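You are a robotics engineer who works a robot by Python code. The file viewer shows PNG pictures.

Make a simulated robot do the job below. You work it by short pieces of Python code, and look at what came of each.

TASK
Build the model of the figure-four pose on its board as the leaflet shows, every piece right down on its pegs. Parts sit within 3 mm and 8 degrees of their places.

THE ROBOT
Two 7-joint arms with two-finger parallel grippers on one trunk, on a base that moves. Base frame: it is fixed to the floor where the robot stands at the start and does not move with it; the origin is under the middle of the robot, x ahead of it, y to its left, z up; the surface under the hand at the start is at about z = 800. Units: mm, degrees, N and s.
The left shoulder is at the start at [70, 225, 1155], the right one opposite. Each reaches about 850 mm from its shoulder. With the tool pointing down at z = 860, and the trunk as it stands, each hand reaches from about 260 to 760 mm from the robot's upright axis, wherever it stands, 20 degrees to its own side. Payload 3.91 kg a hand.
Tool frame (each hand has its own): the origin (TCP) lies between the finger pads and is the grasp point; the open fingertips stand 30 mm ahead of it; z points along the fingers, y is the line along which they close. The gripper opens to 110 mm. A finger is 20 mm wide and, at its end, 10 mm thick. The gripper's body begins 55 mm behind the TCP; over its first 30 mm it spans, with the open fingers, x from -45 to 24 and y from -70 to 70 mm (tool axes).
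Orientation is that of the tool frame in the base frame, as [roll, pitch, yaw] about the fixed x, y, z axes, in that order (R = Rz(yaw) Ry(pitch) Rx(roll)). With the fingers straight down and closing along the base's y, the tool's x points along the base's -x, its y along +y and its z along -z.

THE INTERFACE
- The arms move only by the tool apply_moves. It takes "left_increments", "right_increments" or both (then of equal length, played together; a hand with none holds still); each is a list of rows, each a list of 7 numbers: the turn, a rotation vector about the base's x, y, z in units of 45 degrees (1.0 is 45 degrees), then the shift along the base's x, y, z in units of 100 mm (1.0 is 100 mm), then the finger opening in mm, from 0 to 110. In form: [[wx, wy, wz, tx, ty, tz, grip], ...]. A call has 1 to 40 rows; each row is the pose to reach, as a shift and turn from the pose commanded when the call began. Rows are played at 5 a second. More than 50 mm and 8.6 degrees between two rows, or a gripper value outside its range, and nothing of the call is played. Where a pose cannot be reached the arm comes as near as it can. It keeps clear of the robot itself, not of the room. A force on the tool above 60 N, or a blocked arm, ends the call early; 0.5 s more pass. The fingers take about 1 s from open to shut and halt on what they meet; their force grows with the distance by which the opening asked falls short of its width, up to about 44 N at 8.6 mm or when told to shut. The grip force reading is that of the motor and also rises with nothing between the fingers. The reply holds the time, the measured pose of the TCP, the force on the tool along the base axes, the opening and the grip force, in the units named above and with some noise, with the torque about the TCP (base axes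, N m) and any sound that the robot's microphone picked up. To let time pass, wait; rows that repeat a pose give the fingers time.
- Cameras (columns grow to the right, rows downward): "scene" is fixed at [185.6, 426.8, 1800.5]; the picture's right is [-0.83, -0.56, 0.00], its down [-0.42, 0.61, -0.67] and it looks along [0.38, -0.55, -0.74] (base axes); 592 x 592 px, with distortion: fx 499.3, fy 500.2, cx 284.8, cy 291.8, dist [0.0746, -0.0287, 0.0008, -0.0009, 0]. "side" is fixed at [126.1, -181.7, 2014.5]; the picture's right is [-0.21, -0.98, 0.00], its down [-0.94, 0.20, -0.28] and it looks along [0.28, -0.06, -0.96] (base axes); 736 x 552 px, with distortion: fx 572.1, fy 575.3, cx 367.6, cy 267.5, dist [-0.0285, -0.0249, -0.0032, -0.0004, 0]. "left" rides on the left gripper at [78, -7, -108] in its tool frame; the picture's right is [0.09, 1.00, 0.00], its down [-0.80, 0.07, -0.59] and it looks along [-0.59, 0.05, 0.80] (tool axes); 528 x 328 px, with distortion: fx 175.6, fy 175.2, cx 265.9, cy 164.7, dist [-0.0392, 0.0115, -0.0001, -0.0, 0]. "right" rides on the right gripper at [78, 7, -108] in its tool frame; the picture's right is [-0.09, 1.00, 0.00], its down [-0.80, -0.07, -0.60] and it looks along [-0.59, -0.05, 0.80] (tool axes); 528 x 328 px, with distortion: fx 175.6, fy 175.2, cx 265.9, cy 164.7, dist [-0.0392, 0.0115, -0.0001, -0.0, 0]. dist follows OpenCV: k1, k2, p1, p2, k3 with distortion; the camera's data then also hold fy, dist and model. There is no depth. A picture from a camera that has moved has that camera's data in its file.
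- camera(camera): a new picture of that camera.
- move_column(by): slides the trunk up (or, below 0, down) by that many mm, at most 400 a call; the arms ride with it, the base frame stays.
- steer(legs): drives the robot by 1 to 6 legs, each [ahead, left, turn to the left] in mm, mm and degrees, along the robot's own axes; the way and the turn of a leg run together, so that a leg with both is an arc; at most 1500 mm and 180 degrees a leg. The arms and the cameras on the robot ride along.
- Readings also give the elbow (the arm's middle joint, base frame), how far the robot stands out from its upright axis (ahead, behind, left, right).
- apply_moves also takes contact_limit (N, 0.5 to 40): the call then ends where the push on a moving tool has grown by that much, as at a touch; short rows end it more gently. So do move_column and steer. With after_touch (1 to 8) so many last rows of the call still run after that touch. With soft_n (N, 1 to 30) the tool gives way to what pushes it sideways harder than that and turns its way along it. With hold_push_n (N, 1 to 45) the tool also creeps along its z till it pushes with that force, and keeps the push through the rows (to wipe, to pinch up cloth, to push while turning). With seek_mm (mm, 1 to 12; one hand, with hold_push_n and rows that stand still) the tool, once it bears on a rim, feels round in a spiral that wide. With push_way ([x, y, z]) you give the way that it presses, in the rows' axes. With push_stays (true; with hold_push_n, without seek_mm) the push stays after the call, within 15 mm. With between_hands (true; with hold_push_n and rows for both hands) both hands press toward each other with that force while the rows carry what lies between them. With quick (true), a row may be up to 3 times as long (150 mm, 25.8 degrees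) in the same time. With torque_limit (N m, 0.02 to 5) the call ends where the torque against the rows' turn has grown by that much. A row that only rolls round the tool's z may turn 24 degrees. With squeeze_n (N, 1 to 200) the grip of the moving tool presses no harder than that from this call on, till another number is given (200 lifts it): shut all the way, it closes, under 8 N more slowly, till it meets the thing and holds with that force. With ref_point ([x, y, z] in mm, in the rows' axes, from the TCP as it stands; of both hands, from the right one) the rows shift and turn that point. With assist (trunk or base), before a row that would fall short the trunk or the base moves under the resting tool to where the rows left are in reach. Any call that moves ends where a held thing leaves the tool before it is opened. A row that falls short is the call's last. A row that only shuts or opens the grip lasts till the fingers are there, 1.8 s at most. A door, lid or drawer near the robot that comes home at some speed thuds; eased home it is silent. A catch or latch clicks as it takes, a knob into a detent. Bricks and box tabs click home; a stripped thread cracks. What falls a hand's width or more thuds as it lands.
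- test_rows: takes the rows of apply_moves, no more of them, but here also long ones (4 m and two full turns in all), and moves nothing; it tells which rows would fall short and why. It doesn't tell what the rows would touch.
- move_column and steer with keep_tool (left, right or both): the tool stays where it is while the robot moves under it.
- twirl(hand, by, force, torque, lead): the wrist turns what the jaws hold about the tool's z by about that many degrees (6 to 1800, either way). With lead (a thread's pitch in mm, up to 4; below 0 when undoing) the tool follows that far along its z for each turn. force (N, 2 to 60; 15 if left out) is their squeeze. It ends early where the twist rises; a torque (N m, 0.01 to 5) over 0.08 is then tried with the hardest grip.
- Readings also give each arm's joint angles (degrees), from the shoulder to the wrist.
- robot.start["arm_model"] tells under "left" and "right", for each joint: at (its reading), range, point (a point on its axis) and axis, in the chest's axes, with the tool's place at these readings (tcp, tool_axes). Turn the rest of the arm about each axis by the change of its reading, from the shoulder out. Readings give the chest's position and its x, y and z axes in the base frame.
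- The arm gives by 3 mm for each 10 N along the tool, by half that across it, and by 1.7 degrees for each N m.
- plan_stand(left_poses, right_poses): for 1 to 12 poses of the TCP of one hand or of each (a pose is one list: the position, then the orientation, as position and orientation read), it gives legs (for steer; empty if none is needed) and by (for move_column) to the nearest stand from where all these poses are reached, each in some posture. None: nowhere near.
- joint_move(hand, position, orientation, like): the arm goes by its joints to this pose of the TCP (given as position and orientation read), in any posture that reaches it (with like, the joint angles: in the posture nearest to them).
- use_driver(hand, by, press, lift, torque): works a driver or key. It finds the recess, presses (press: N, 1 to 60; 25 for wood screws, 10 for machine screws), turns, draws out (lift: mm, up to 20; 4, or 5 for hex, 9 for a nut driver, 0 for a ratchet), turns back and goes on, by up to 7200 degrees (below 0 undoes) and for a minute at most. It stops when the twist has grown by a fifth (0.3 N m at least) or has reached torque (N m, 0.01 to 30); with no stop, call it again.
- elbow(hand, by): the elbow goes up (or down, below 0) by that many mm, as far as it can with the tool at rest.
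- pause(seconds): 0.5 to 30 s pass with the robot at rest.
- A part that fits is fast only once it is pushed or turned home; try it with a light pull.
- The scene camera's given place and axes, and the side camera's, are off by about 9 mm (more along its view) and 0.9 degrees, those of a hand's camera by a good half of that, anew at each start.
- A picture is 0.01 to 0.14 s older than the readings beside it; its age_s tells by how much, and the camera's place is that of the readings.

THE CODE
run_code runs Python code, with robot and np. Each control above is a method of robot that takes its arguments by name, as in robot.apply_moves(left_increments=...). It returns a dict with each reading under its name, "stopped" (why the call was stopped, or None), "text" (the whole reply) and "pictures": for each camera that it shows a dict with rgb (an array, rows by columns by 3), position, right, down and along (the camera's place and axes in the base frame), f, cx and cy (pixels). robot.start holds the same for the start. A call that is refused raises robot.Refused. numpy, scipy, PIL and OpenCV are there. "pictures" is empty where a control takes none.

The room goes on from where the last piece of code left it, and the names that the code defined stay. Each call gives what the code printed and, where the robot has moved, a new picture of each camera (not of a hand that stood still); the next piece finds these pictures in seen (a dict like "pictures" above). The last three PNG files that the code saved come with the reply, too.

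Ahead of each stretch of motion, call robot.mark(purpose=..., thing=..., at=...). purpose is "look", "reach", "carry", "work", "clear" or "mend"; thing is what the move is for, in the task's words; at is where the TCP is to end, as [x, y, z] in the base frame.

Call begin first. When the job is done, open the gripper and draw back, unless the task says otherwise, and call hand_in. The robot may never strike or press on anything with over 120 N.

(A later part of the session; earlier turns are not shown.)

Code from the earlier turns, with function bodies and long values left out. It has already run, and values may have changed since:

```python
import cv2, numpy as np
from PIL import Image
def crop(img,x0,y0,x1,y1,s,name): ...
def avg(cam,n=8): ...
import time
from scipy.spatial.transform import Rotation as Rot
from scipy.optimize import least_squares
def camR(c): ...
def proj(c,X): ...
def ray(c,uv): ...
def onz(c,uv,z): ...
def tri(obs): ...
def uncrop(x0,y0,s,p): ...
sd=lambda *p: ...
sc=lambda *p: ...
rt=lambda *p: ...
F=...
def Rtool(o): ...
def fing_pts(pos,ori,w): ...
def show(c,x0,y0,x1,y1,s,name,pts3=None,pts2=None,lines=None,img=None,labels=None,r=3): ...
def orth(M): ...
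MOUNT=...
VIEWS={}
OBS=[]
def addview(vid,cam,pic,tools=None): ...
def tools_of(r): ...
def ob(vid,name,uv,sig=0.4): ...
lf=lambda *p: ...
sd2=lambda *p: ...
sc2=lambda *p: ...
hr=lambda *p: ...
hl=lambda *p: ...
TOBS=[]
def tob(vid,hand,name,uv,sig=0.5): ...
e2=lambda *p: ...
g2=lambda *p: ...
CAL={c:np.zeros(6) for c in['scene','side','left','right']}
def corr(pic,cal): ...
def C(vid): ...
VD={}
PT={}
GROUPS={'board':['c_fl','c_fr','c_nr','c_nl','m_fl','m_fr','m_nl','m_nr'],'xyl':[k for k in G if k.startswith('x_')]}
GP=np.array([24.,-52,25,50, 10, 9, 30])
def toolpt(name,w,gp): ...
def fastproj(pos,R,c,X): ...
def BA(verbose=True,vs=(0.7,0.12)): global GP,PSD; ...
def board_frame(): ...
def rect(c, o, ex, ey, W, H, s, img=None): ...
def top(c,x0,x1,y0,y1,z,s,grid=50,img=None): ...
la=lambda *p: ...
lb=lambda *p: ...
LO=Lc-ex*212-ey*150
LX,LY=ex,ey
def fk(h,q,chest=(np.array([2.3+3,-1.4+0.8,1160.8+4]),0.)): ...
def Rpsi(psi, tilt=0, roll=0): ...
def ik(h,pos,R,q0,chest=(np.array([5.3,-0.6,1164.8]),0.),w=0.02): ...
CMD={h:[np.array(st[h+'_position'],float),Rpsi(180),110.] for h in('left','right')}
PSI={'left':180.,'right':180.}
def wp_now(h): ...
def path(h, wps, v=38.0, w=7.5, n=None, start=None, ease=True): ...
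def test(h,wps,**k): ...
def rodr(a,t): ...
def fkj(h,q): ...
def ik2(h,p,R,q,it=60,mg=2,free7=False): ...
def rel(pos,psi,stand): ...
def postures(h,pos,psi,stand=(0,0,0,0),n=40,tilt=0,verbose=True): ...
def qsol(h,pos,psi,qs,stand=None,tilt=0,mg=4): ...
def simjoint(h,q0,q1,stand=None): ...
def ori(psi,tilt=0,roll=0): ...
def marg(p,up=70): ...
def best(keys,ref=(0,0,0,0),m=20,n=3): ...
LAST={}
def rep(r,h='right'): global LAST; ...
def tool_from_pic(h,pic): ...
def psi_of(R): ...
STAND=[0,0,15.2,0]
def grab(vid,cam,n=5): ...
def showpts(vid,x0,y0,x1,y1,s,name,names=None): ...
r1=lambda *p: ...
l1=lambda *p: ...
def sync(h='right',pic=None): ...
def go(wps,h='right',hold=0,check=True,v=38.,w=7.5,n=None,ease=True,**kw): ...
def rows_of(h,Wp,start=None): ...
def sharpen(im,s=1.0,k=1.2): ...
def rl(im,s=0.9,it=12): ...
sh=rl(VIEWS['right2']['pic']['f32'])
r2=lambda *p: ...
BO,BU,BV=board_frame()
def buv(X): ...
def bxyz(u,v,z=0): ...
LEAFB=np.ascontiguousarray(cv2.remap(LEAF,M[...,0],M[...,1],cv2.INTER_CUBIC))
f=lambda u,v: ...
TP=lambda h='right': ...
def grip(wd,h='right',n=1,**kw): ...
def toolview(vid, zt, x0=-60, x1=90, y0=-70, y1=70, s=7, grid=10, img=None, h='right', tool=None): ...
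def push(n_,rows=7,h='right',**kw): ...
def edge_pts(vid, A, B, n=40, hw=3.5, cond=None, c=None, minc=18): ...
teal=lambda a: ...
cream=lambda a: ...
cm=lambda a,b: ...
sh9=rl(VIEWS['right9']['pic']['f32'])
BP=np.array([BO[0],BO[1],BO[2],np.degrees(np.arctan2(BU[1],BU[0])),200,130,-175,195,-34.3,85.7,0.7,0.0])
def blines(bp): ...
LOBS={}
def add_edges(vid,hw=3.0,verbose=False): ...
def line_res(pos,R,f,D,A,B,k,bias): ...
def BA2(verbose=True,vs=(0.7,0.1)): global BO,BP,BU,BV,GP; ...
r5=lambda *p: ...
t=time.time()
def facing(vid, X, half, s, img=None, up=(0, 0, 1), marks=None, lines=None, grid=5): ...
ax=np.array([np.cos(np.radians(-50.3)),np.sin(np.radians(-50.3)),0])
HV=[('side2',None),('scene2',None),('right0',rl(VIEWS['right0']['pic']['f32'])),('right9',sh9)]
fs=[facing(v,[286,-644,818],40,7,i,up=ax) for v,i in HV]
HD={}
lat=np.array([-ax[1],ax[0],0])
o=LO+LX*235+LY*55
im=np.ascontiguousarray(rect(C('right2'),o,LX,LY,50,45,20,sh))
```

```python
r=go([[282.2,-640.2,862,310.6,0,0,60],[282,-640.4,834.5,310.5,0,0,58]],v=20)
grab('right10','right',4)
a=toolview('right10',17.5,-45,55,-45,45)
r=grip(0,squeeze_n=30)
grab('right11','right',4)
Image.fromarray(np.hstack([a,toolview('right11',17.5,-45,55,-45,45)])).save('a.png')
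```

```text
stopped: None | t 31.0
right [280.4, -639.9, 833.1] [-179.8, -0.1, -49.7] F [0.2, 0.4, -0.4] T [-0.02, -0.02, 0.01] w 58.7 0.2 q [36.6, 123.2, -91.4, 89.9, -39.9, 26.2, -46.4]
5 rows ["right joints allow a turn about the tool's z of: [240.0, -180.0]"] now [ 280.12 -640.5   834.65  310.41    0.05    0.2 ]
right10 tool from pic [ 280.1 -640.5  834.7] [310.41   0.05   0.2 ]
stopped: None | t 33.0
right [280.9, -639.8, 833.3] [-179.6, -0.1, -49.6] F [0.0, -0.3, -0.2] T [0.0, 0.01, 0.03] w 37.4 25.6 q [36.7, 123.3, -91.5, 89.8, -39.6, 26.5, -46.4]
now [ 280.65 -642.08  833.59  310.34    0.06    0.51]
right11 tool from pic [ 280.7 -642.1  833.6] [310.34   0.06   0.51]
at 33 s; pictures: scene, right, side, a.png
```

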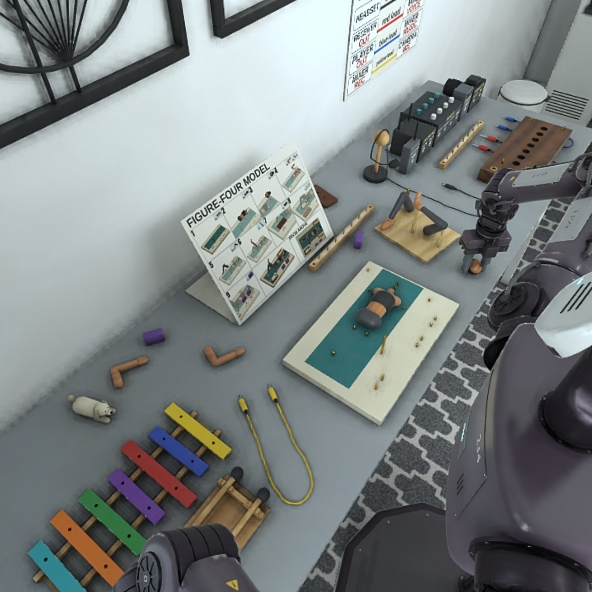

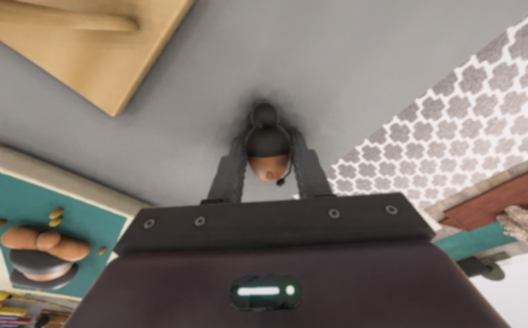

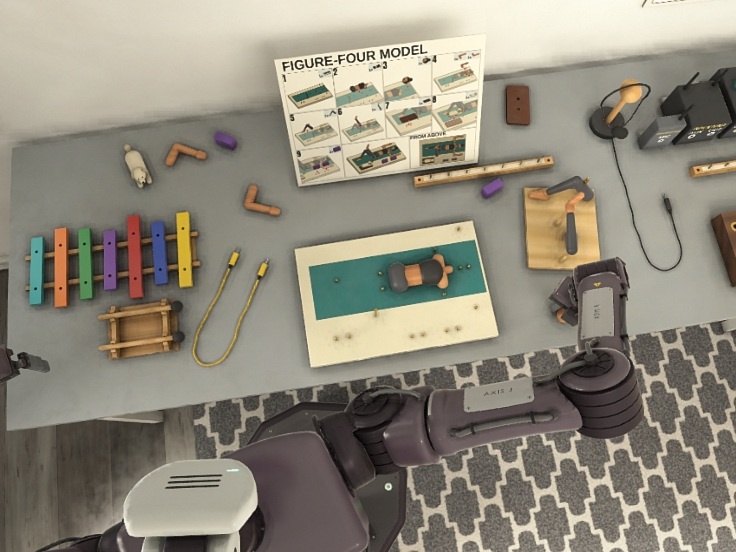

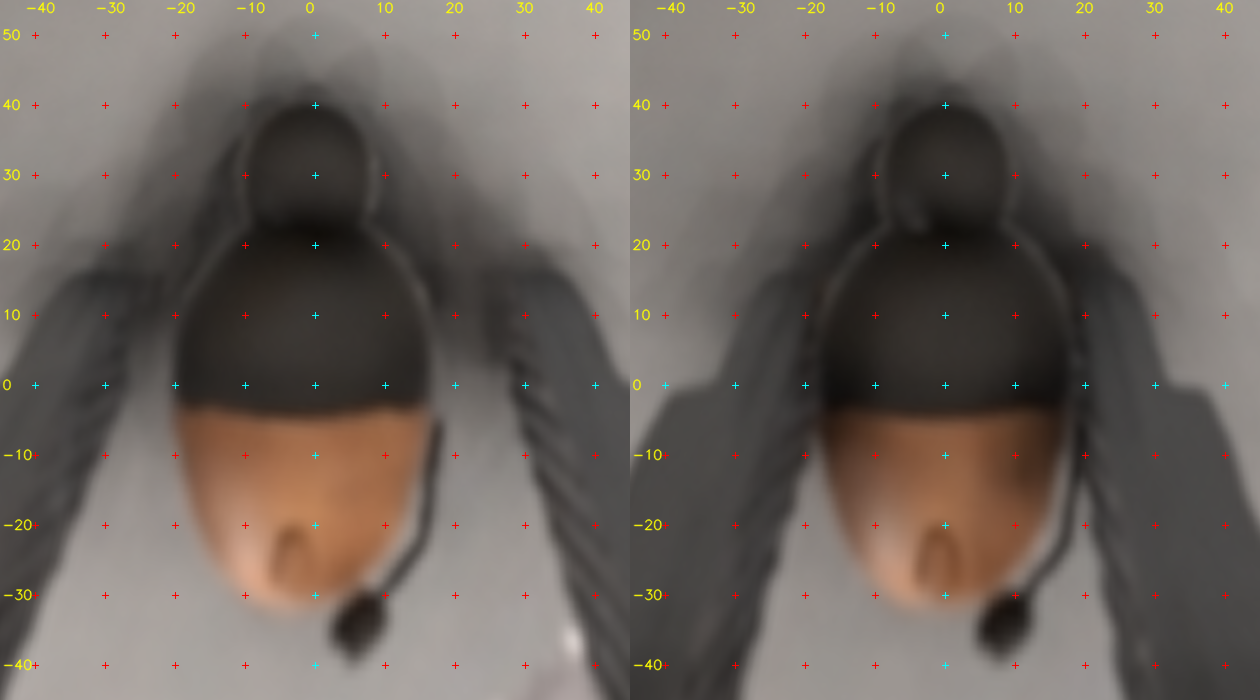

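```python
def camtool(h='right'):
    mp,mR=MOUNT[h]; k=CAL[h]; return mp+mR.T@k[:3]
def relift(xy,z_plane,z_true):
    c=camtool(); P=np.array([xy[0],xy[1],z_plane]); return c+(P-c)*(z_true-c[2])/(z_plane-c[2])
print(camtool())
print('bun',relift((31.3,0),17.5,834-808.5),'mic',relift((-34.3,8.3),17.5,834-835.9),'nose',relift((-25,-1),17.5,834-836.2))
def localise(vid,pts=None,hw=3.0,verbose=True):
    # refine one hand view on the board's edges (and pegs); returns the tool pose in the board-true frame
    h=VIEWS[vid]['cam']; pic=VIEWS[vid]['pic']; R=camR(pic); L=blines(BP); VD.pop(vid,None)
    for it in range(2):
        add_edges(vid,hw=hw if it==0 else 2.0)
        def res(d):
            k=CAL[h]+d; pos=pic['position']+R.T@k[:3]; R2=Rot.from_rotvec(np.radians(k[3:])).as_matrix()@R; out=[d/np.array([.7,.7,.7,.1,.1,.1])]
            for kk,Dd in LOBS[vid].items():
                r=line_res(pos,R2,pic['f'],Dd,*L[kk],kk,BP[11]); out.append(r/(0.08*np.sqrt(len(r))))
            if pts:
                out.append(((fastproj(pos,R2,pic,np.array([PT[n] for n in pts]))-np.array(list(pts.values())))/0.4).ravel())
            return np.concatenate(out)
        s=least_squares(res,np.zeros(6),loss='soft_l1',f_scale=2); VD[vid]=s.x
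    c=C(vid); c0=corr(pic,CAL[h]); p0,R0=tool_from_pic(h,pic); dR=camR(c).T@camR(c0)
    p=c['position']+dR@(p0-c0['position']); Rt=dR@R0
    if verbose: print(vid,{k:len(v) for k,v in LOBS[vid].items()},'true tool',np.round(p,2),np.round(psi_of(Rt),2),'uvz',np.round(buv(p),2),'true-pic',np.round(p-p0,2))
    return p,Rt
localise('right10'); localise('right11')
tg=bxyz(157,25.3,1.24+33.6); print(tg)
robot.mark(purpose='carry',thing='head',at=[float(a) for a in tg])
r=go([[282,-640,868,310,0,0.4,0],[340,-560,905,292,0,0.4,0],[tg[0]-3,tg[1]-4,895,269,0,0.4,0],[tg[0],tg[1],tg[2]+21,267.8,0,0.4,0]])
grab('right12','right',5); localise('right12')
showpts('right12',80,0,480,230,3.6,'a.png',list(F))
Image.fromarray(toolview('right12',17.5,-45,55,-45,45)).save('b.png')
```

```text
[  77.78644388    5.31437572 -103.67527866]
bun [28.23096187 -0.35085544 25.5       ] mic [-16.35511029   7.82200555  -1.9       ] nose [-8.28955405  0.02655594 -2.2       ]
right10 {'mN': 14, 'mL': 13} true tool [ 281.09 -640.79  834.24] [310.39   0.14   0.16] uvz [ 352.26 -106.82   11.98] true-pic [ 0.97 -0.28 -0.42]
right11 {'mN': 11, 'mL': 13} true tool [ 281.39 -642.06  833.79] [310.34   0.06   0.53] uvz [ 353.52 -106.46   11.54] true-pic [0.74 0.01 0.21]
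[ 422.3420831  -452.02682888  857.09104399]
stopped: None | t 35.4
right [420.4, -452.6, 878.0] [-179.9, 0.2, -91.8] F [-1.3, 0.2, -0.9] T [0.0, 0.0, 0.02] w 37.4 26.2 q [36.6, 112.9, -56.9, 108.7, -66.9, 11.6, 21.1]
10 rows ["right joints allow a turn about the tool's z of: [150.0, -220.0]"] now [ 422.12 -452.57  879.45  268.28   -0.16    0.3 ]
right12 tool from pic [ 422.1 -452.6  879.5] [268.28  -0.16   0.3 ]
right12 {'bF': 22, 'bN': 21, 'mF': 11, 'mN': 13} true tool [ 422.09 -452.54  878.86] [268.27  -0.17   0.12] uvz [157.53  25.07  56.61] true-pic [-0.03  0.03 -0.6 ]
at 35 s; pictures: scene, right, side, a.png, b.png
```

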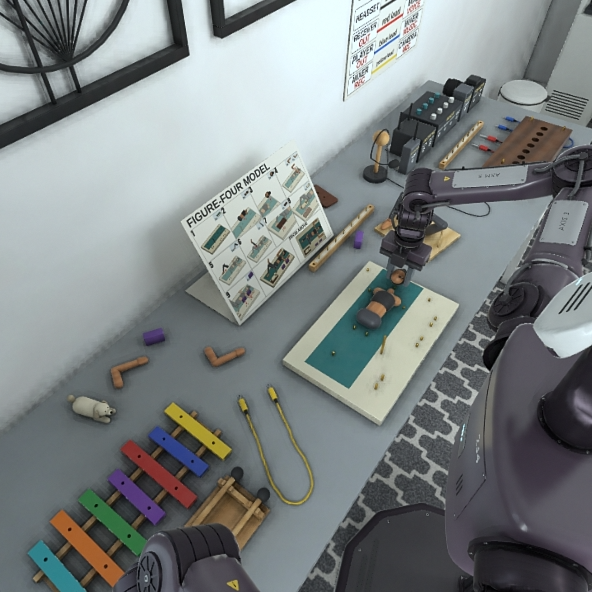

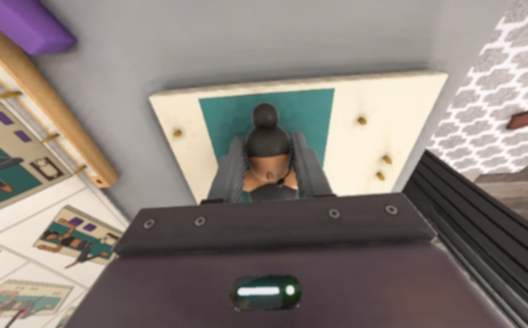

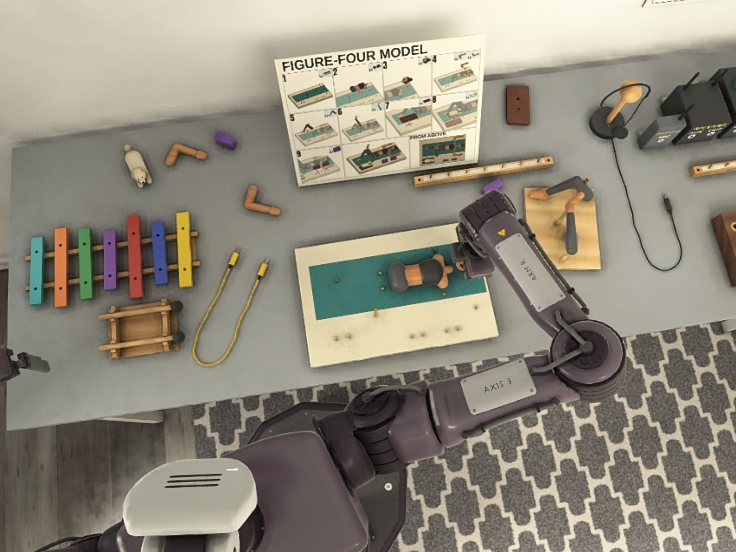

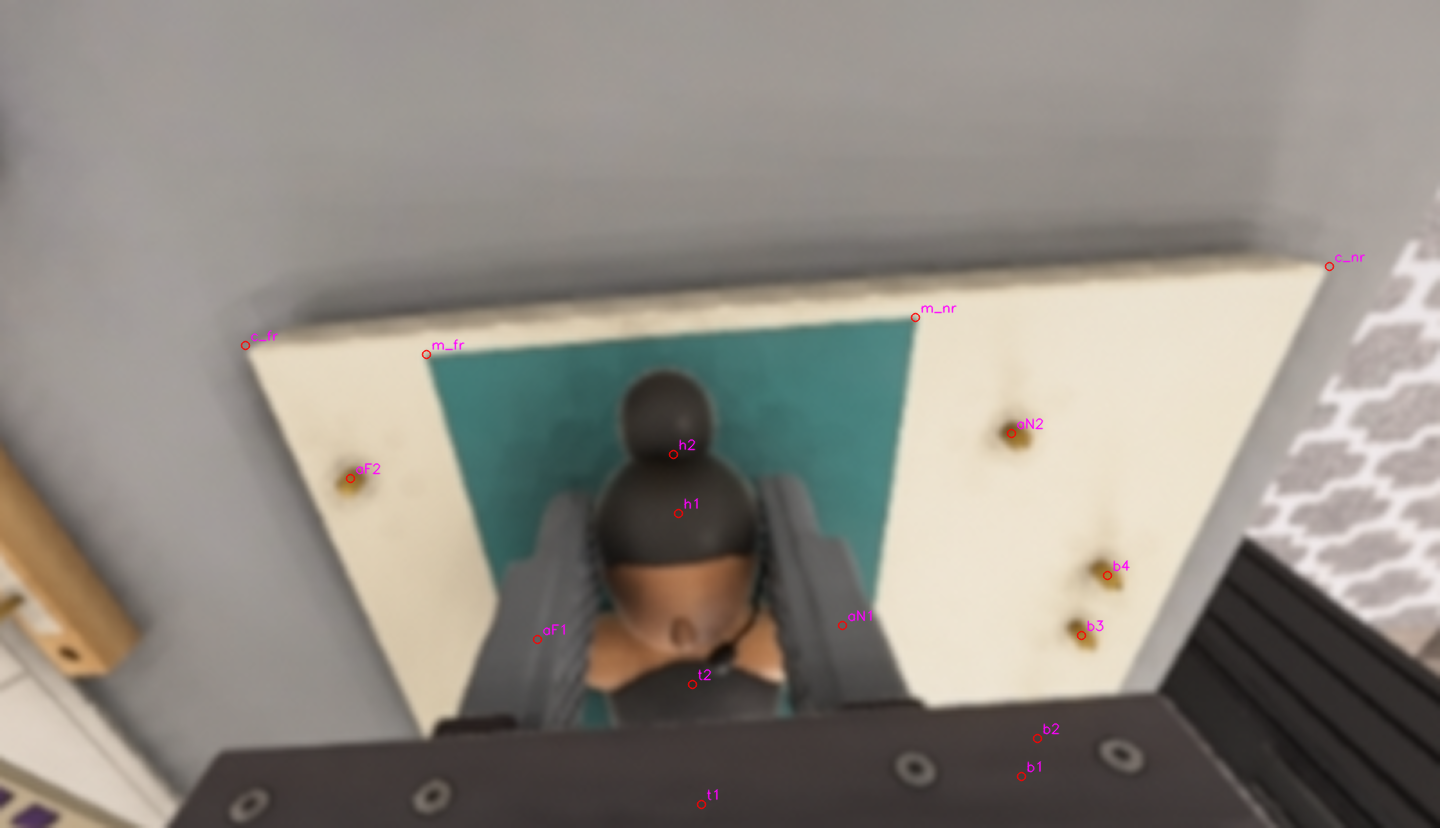

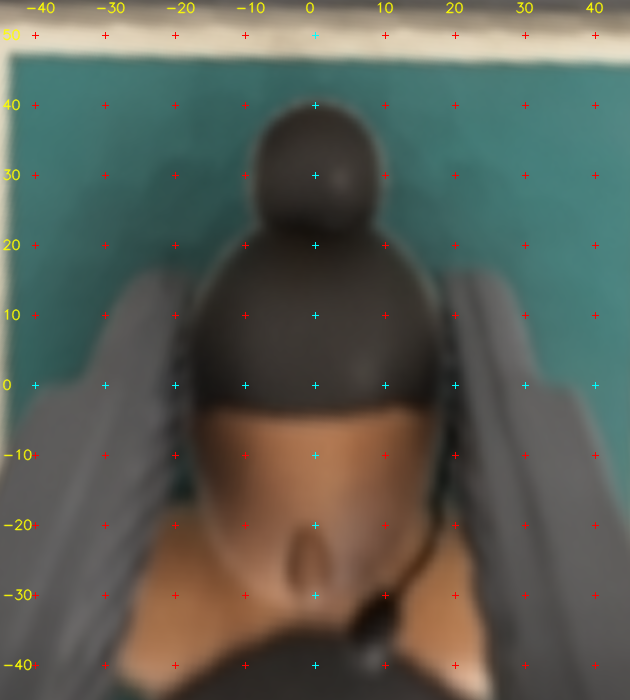

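```python
def lower(vid,true_now,tg_true,psi,tilt=0,roll=0,limit=6,over=3,first=8,v=4,h='right'):
    p,Rt=true_now; p0,R0=tool_from_pic(h,VIEWS[vid]['pic']); off=p0-p; eo=psi_of(R0)-psi_of(Rt); eo=(eo+180)%360-180
    t=np.array(tg_true)+off; ps=psi+eo[0]; ps+=360*np.round((PSI[h]-ps)/360); g=CMD[h][2]
    return go([[t[0],t[1],p0[2]-first,ps,tilt+eo[1],roll+eo[2],g],[t[0],t[1],t[2]-over,ps,tilt+eo[1],roll+eo[2],g]],h=h,v=v,contact_limit=limit)
tn=localise('right12',{'aF2':r5(350,481),'aN2':r5(1014,435),'b4':r5(1106,576),'b3':r5(1082,635),'m_nr':r5(916,318),'m_fr':r5(427,358)})
r=lower('right12',tn,tg,267.3,0,0.4,first=5)
grab('right13','right',4); localise('right13')
Image.fromarray(toolview('right13',17.5,-45,55,-45,45)).save('b.png')
```

```text
right12 {'bF': 21, 'bN': 21, 'mF': 11, 'mN': 13} true tool [ 422.14 -453.1   878.81] [268.21  -0.17   0.08] uvz [158.08  25.15  56.56] true-pic [ 0.02 -0.53 -0.64]
stopped: stopped in row 9 (right hand): the force on the tool changed by as much as was asked; the commanded pose now lies on the row's line, as far along as the tool got | t 37.7
right [421.3, -450.5, 857.5] [-179.8, -0.1, -92.8] F [-0.5, 2.4, 1.3] T [0.06, 0.07, 0.0] w 37.4 25.6 q [35.5, 111.1, -59.0, 108.1, -64.1, 9.5, 22.5]
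9 rows ["right joints allow a turn about the tool's z of: [150.0, -220.0]", "stopped in row 9 (right hand): the force on the tool changed by as much as was asked; the commanded pose now lies on the row's line, as far along as the tool got"] now [ 422.63 -450.26  857.91  267.21    0.1     0.34]
right13 tool from pic [ 422.6 -450.3  857.9] [267.21   0.1    0.34]
right13 {'bF': 18, 'bN': 19, 'mF': 11, 'mN': 14} true tool [ 422.52 -450.18  857.7 ] [267.2    0.06   0.22] uvz [155.15  25.39  35.45] true-pic [-0.11  0.08 -0.21]
at 38 s; pictures: scene, right, side, b.png
```

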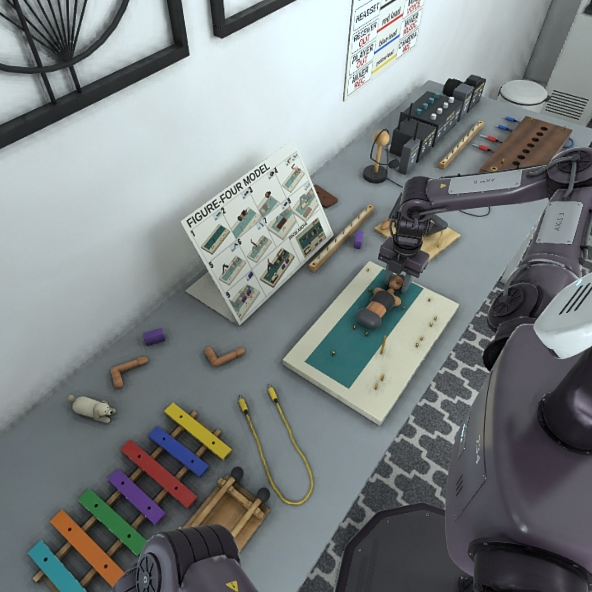

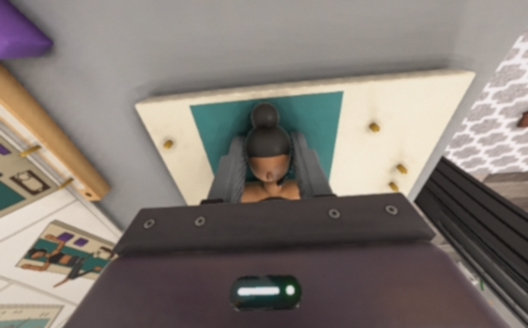

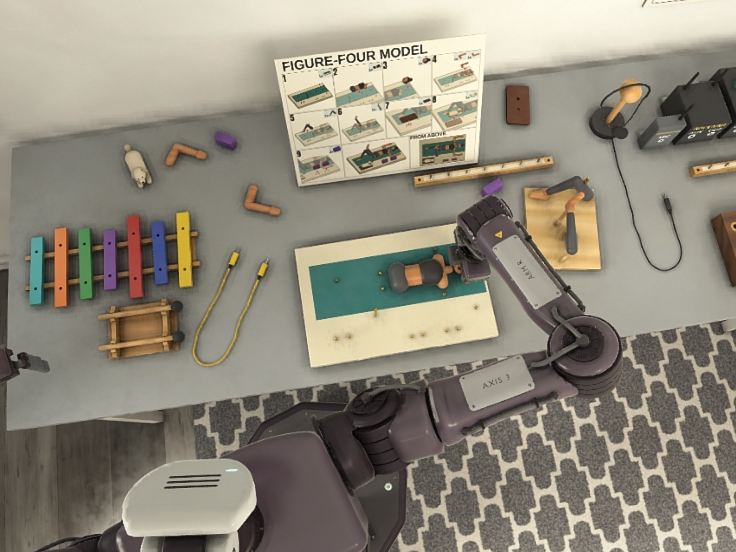

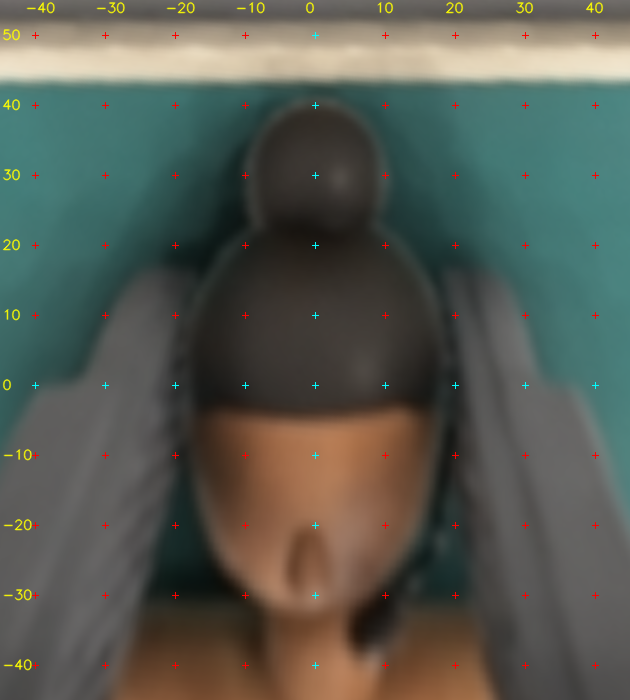

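```python
c=C('right13')
for uv in[(428,158),(470,186),(520,222),(400,195),(445,240),(490,290),(525,315)]:
    d=ray(c,uv)[0]; print(uv,'az',round(np.degrees(np.arctan2(d[1],d[0])),1),'el',round(np.degrees(np.arcsin(d[2])),1))
print(c['position'])
im=np.clip(255*(VIEWS['right13']['pic']['f32']/255)**0.5,0,255).astype(np.uint8); im9=np.clip(255*(VIEWS['right9']['pic']['f32']/255)**0.5,0,255).astype(np.uint8)
def col(x0,x1,w,z0=0,z1=1000):
    Rz=Rot.from_euler('z',STAND[2],degrees=True).as_matrix(); return [[Rz@[x,y,z]+[STAND[0],STAND[1],0] for z in np.linspace(z0,z1,12)] for x in(x0,x1) for y in(-w,w)]
a=show(c,380,100,528,328,4,None,img=im,lines=col(0,0,0)); b=show(C('right9'),200,100,348,328,4,None,img=im9,lines=col(0,0,0))
Image.fromarray(np.hstack([a,b])).save('a.png')
ims=[top(C(v),620,740,-100,20,808,5.5,grid=10) for v in('side0','scene0')]; ims2=[top(C(v),785,885,45,165,808,5.5,grid=10) for v in('side0','scene0')]
Image.fromarray(np.vstack([np.hstack(ims),np.hstack(ims2)])).save('b.png')
```

```text
(428, 158) az 140.9 el -36.8
(470, 186) az 141.7 el -27.7
(520, 222) az 141.7 el -19.3
(400, 195) az 128.3 el -32.9
(445, 240) az 129.7 el -20.7
(490, 290) az 129.8 el -11.5
(525, 315) az 131.1 el -8.1
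[ 413.01441319 -527.48148004  961.43651586]
at 38 s; pictures: a.png, b.png
```

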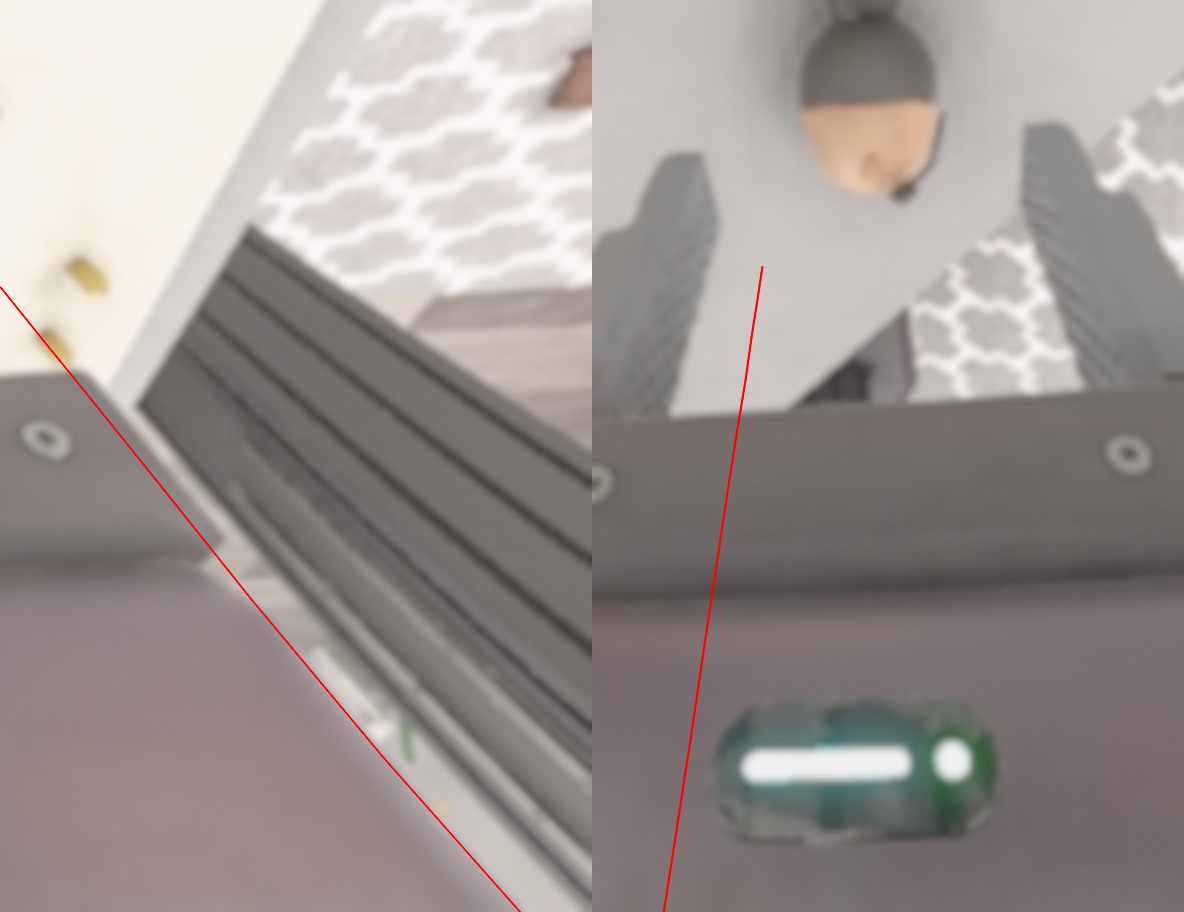

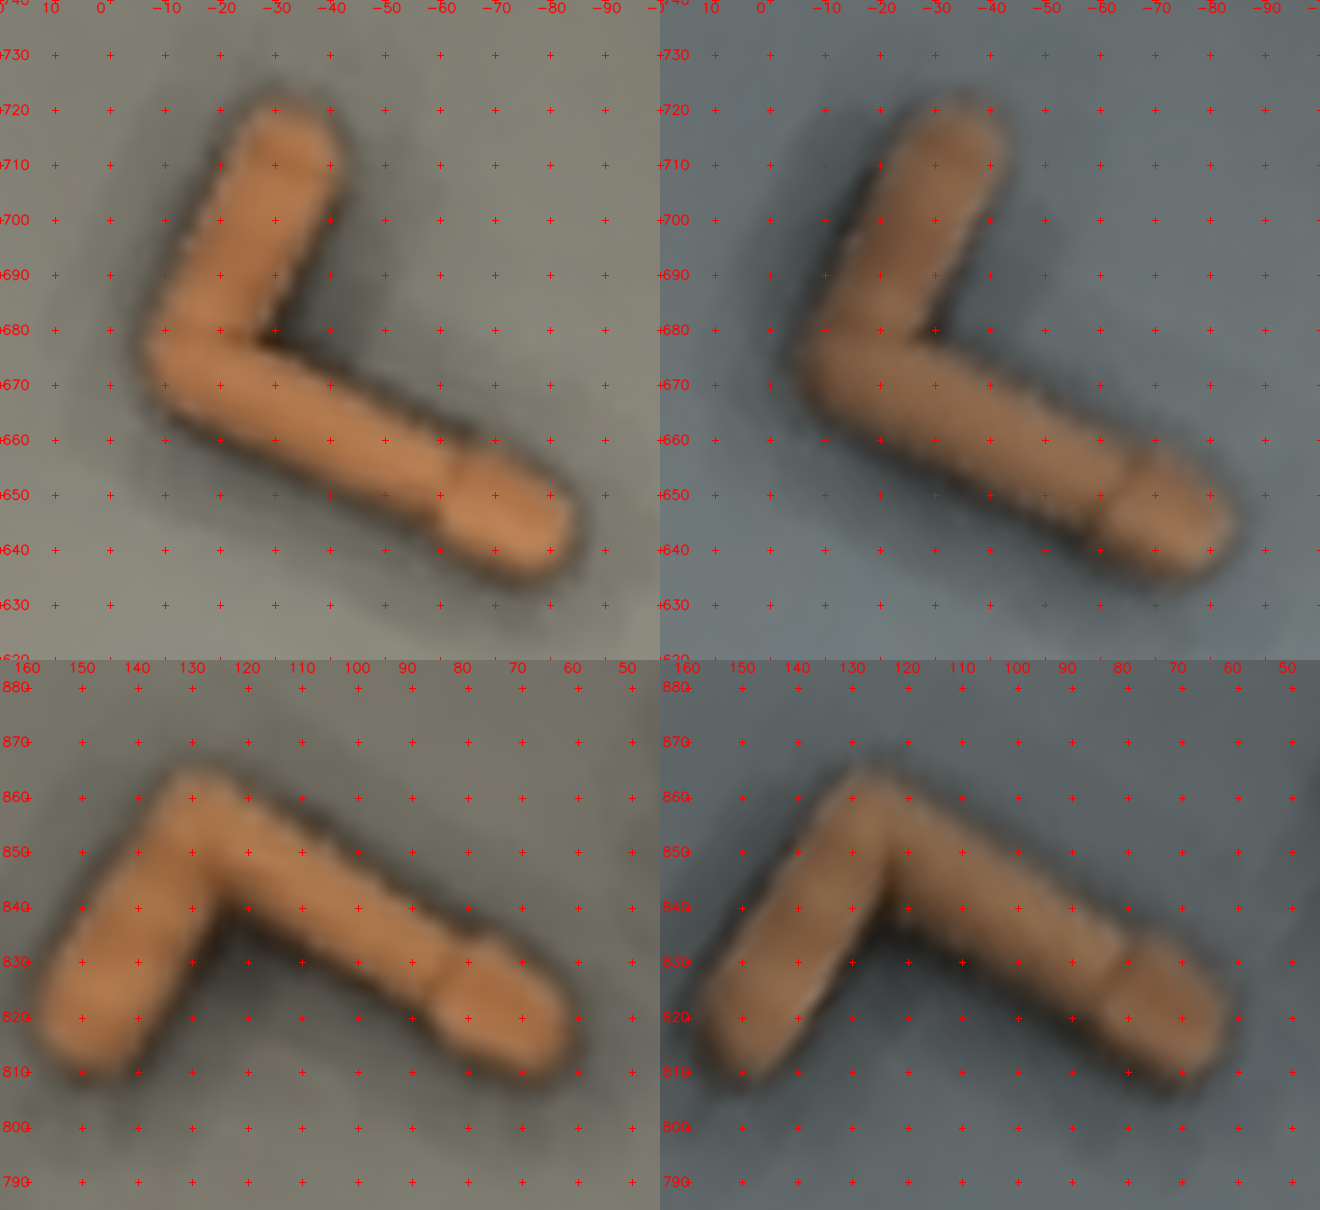

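```python
def chk(stand,poses):
    for nm,(pos,ps) in poses.items():
        o=[]
        for dz in(0,80):
            p,psr=rel(np.array(pos)+[0,0,dz],ps,stand); az=np.degrees(np.arctan2(p[0]-65,-(p[1]+225))); best_=None
            for mg in(15,12,9,6,3,1):
                q,e,Pp=ik2('right',p,Rpsi(psr),[np.clip(10-az*0.8,-55,120),130,0,110,-55,25,280-psr if abs(280-psr)<260 else 0],it=60,mg=mg,free7=True)
                if e<1 and q[1]>92: best_=(mg,np.round(q).astype(int).tolist()); break
            o.append(best_)
        print(nm,np.round(p[:2]),o)
PS={'aAP':([660,-45,832],245),'aAD':(bxyz(135,-63.6,33),267),'aBP':([838,100,832],240),'aBD':(bxyz(135,114.6,33),267)}
for s_ in[(150,160,35,0),(170,190,32,0),(160,140,35,0)]:
    print(s_); chk(s_,PS)
```

```text
(150, 160, 35, 0)
aAP [ 295. -460.] [(15, [1, 117, -36, 121, -48, 7, 84]), (15, [15, 124, -36, 125, -57, 17, 84])]
aAD [-190. -586.] [(6, [29, 139, -139, 100, 8, 31, 7]), (6, [11, 139, -140, 102, 28, 38, 17])]
aBP [ 524. -444.] [(6, [-60, 138, 17, 78, -42, 31, 100]), (12, [-50, 135, 22, 80, -57, 33, 93])]
aBD [ -49. -695.] [(15, [31, 132, -111, 89, -18, 36, 13]), (3, [67, 142, -91, 82, -78, 19, -20])]
(170, 190, 32, 0)
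aAP [ 286. -459.] [(15, [4, 117, -39, 122, -47, 7, 81]), (15, [17, 125, -39, 126, -57, 17, 81])]
aAD [-192. -609.] [(9, [32, 138, -138, 95, 4, 34, 4]), (6, [16, 140, -138, 97, 21, 41, 13])]
aBP [ 514. -430.] [(6, [-59, 135, 21, 82, -46, 27, 97]), (15, [-50, 132, 26, 83, -61, 29, 90])]
aBD [ -46. -711.] [(15, [46, 132, -109, 83, -39, 33, -3]), (6, [63, 139, -92, 78, -74, 24, -23])]
(160, 140, 35, 0)
aAP [ 298. -438.] [(15, [-2, 116, -32, 123, -49, 6, 88]), (15, [14, 123, -33, 127, -58, 16, 88])]
aAD [-187. -564.] [(15, [-28, 104, -132, 98, 69, 9, 37]), (6, [7, 139, -141, 106, 31, 35, 17])]
aBP [ 527. -422.] [(6, [-60, 140, 18, 80, -42, 30, 103]), (12, [-52, 135, 26, 81, -59, 31, 95])]
aBD [ -46. -673.] [(15, [16, 131, -112, 95, 1, 34, 24]), (1, [73, 146, -89, 88, -82, 15, -19])]
at 38 s; pictures: none, as the robot has not moved
```

```python
def emu(stand,wps):
    out=[]; Rz=Rot.from_euler('z',STAND[2]-stand[2],degrees=True).as_matrix()
    for w_ in wps:
        p=Rz@(np.array(w_[:3],float)-[stand[0],stand[1],stand[3]])+[STAND[0],STAND[1],STAND[3]]
        out.append([*p,w_[3]+STAND[2]-stand[2],*(list(w_[4:])+[0,0,40])[:3]] if len(w_)==4 else [*p,w_[3]+STAND[2]-stand[2],*w_[4:]])
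    return out
def testw(wps,h='right'):
    r=robot.test_rows(**{h+'_increments':rows_of(h,np.array(wps,float))}); print(r['text'].split('\n')[0])
sync(); STAND=[1,1,15.2,0]
bd=bxyz(135,114.6,33)
for s_ in[(150,160,35,0),(170,190,32,0),(180,170,30,0)]:
    testw([[405,-395,930,226,0,0,40]]+emu(s_,[[838,100,890,240],[838,100,832,240],[838,100,900,240],[660,-70,930,250],[bd[0],bd[1],900,267],[*bd,267],[bd[0],bd[1],910,267],[660,-45,900,245],[660,-45,832,245],[660,-45,920,245]]))
```

```text
every row is in reach
every row is in reach
every row is in reach
at 38 s; pictures: scene, side
```

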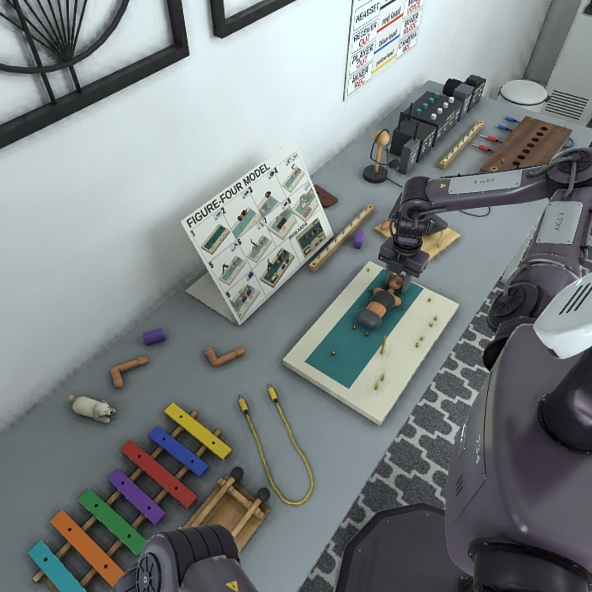

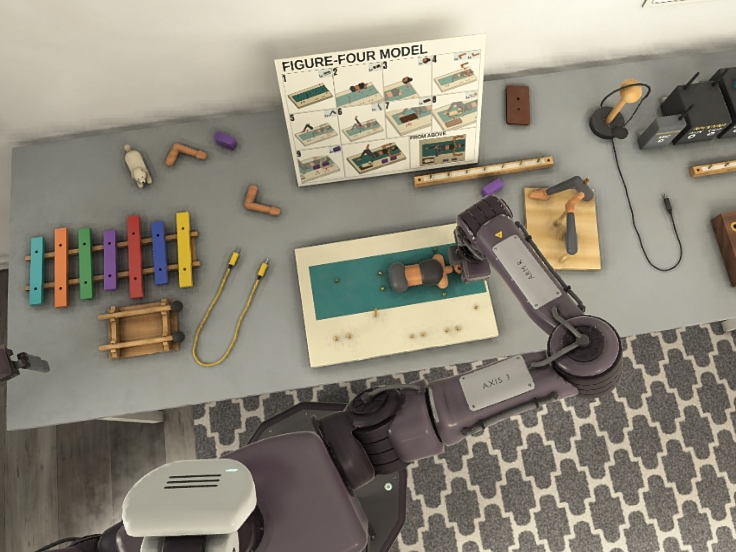

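```python
ims=[top(C(v),760,1000,-200,400,800.3,2.3,grid=20) for v in('side0','scene0')]
Image.fromarray(np.vstack(ims)).save('a.png')
ims=[top(C(v),700,960,-1000,-500,800.3,2.3,grid=20) for v in('side0','right1')]
Image.fromarray(np.vstack(ims)).save('b.png')
```

```text
at 38 s; pictures: a.png, b.png
```

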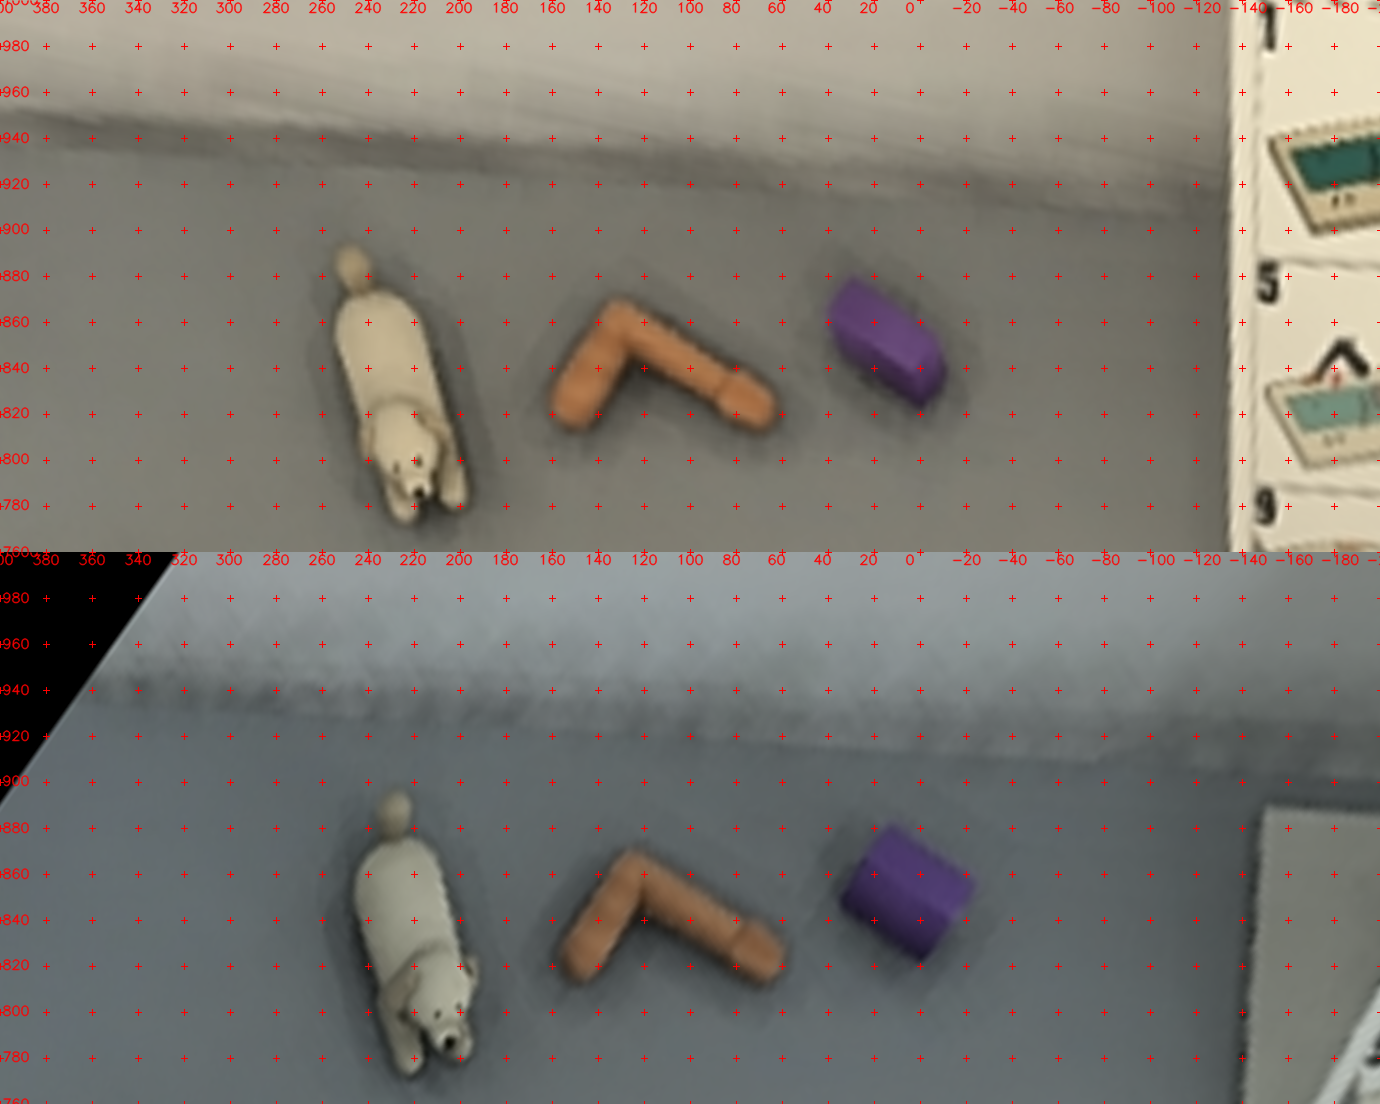

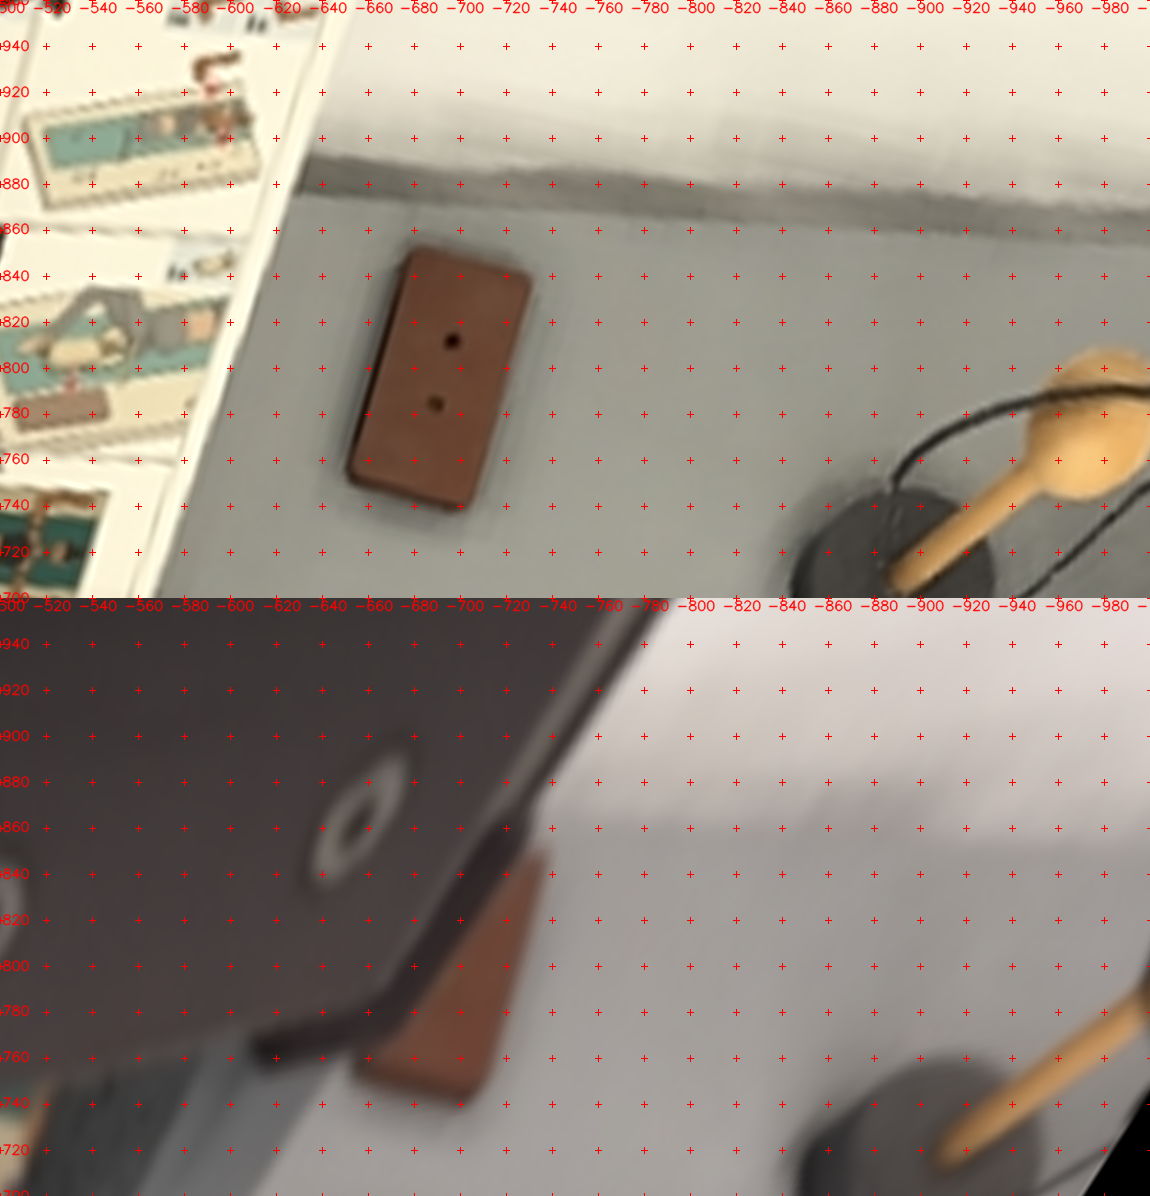

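```python
def body(q,stand,h='right',w=40):
    p,R,J,Pp=fkj(h,np.array(q,float)); Rz=Rot.from_euler('z',stand[2],degrees=True).as_matrix(); o=np.array([stand[0],stand[1],1164.8+stand[3]])
    W=lambda x:(np.array(x)+[5.3,0,0])@Rz.T+o; A=J[3:].T/200; L=[]
    def cyl(c,a,r,l0,l1):
        e1=np.cross(a,[0.3,0.2,1]); e1/=np.linalg.norm(e1); e2=np.cross(a,e1); t=np.linspace(0,2*np.pi,25)[:,None]
        for l in(l0,l1): L.append(W(c+a*l+r*(np.cos(t)*e1+np.sin(t)*e2)))
    cyl(Pp[4],A[4],38,-48,48); cyl(Pp[5],A[5],36,-45,45)
    for z in(-55,-85): L.append(W(p+np.array([[24,-60,z],[24,60,z],[-45,60,z],[-45,-60,z],[24,-60,z]])@R.T))
    return L
grab('side13','side',3); grab('scene13','scene',3)
L=body(LAST['right_joint angles'],STAND)
a=show(C('side13'),430,180,560,310,5.5,None,lines=L); b=show(C('scene13'),350,170,480,300,5.5,None,lines=L)
Image.fromarray(np.hstack([a,b])).save('a.png')
for nm,pos,ps,s_ in[('aB',[838,100,832],240,(160,170,34,0)),('blk',[843,15,845],240,(160,170,34,0))]:
    q,e=qsol('right',pos,ps,[-55,135,20,80,-45,30,100],s_); L=body(q,s_); print(nm,np.round(q),[round(float((l[:,0]-0.06*(l[:,1]-100)).max())) for l in L])
c=C('scene0')
for uv in[(0,150),(188,55),(222,36),(345,100)]:
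    d=ray(c,uv)[0]; t=(932-c['position'][0]+0.06*(c['position'][1]-100))/(d[0]-0.06*d[1]); print(uv,np.round(c['position']+d*t))
```

```text
aB [-59. 136.  19.  80. -44.  29.  99.] [784, 865, 859, 886, 912, 912]
blk [-51. 128.  10.  81. -46.  29.  89.] [803, 877, 859, 901, 922, 922]
(0, 150) [ 932.  104. 1344.]
(188, 55) [ 907. -311. 1347.]
(222, 36) [ 901. -413. 1350.]
(345, 100) [ 869. -950.  982.]
at 38 s; pictures: a.png
```

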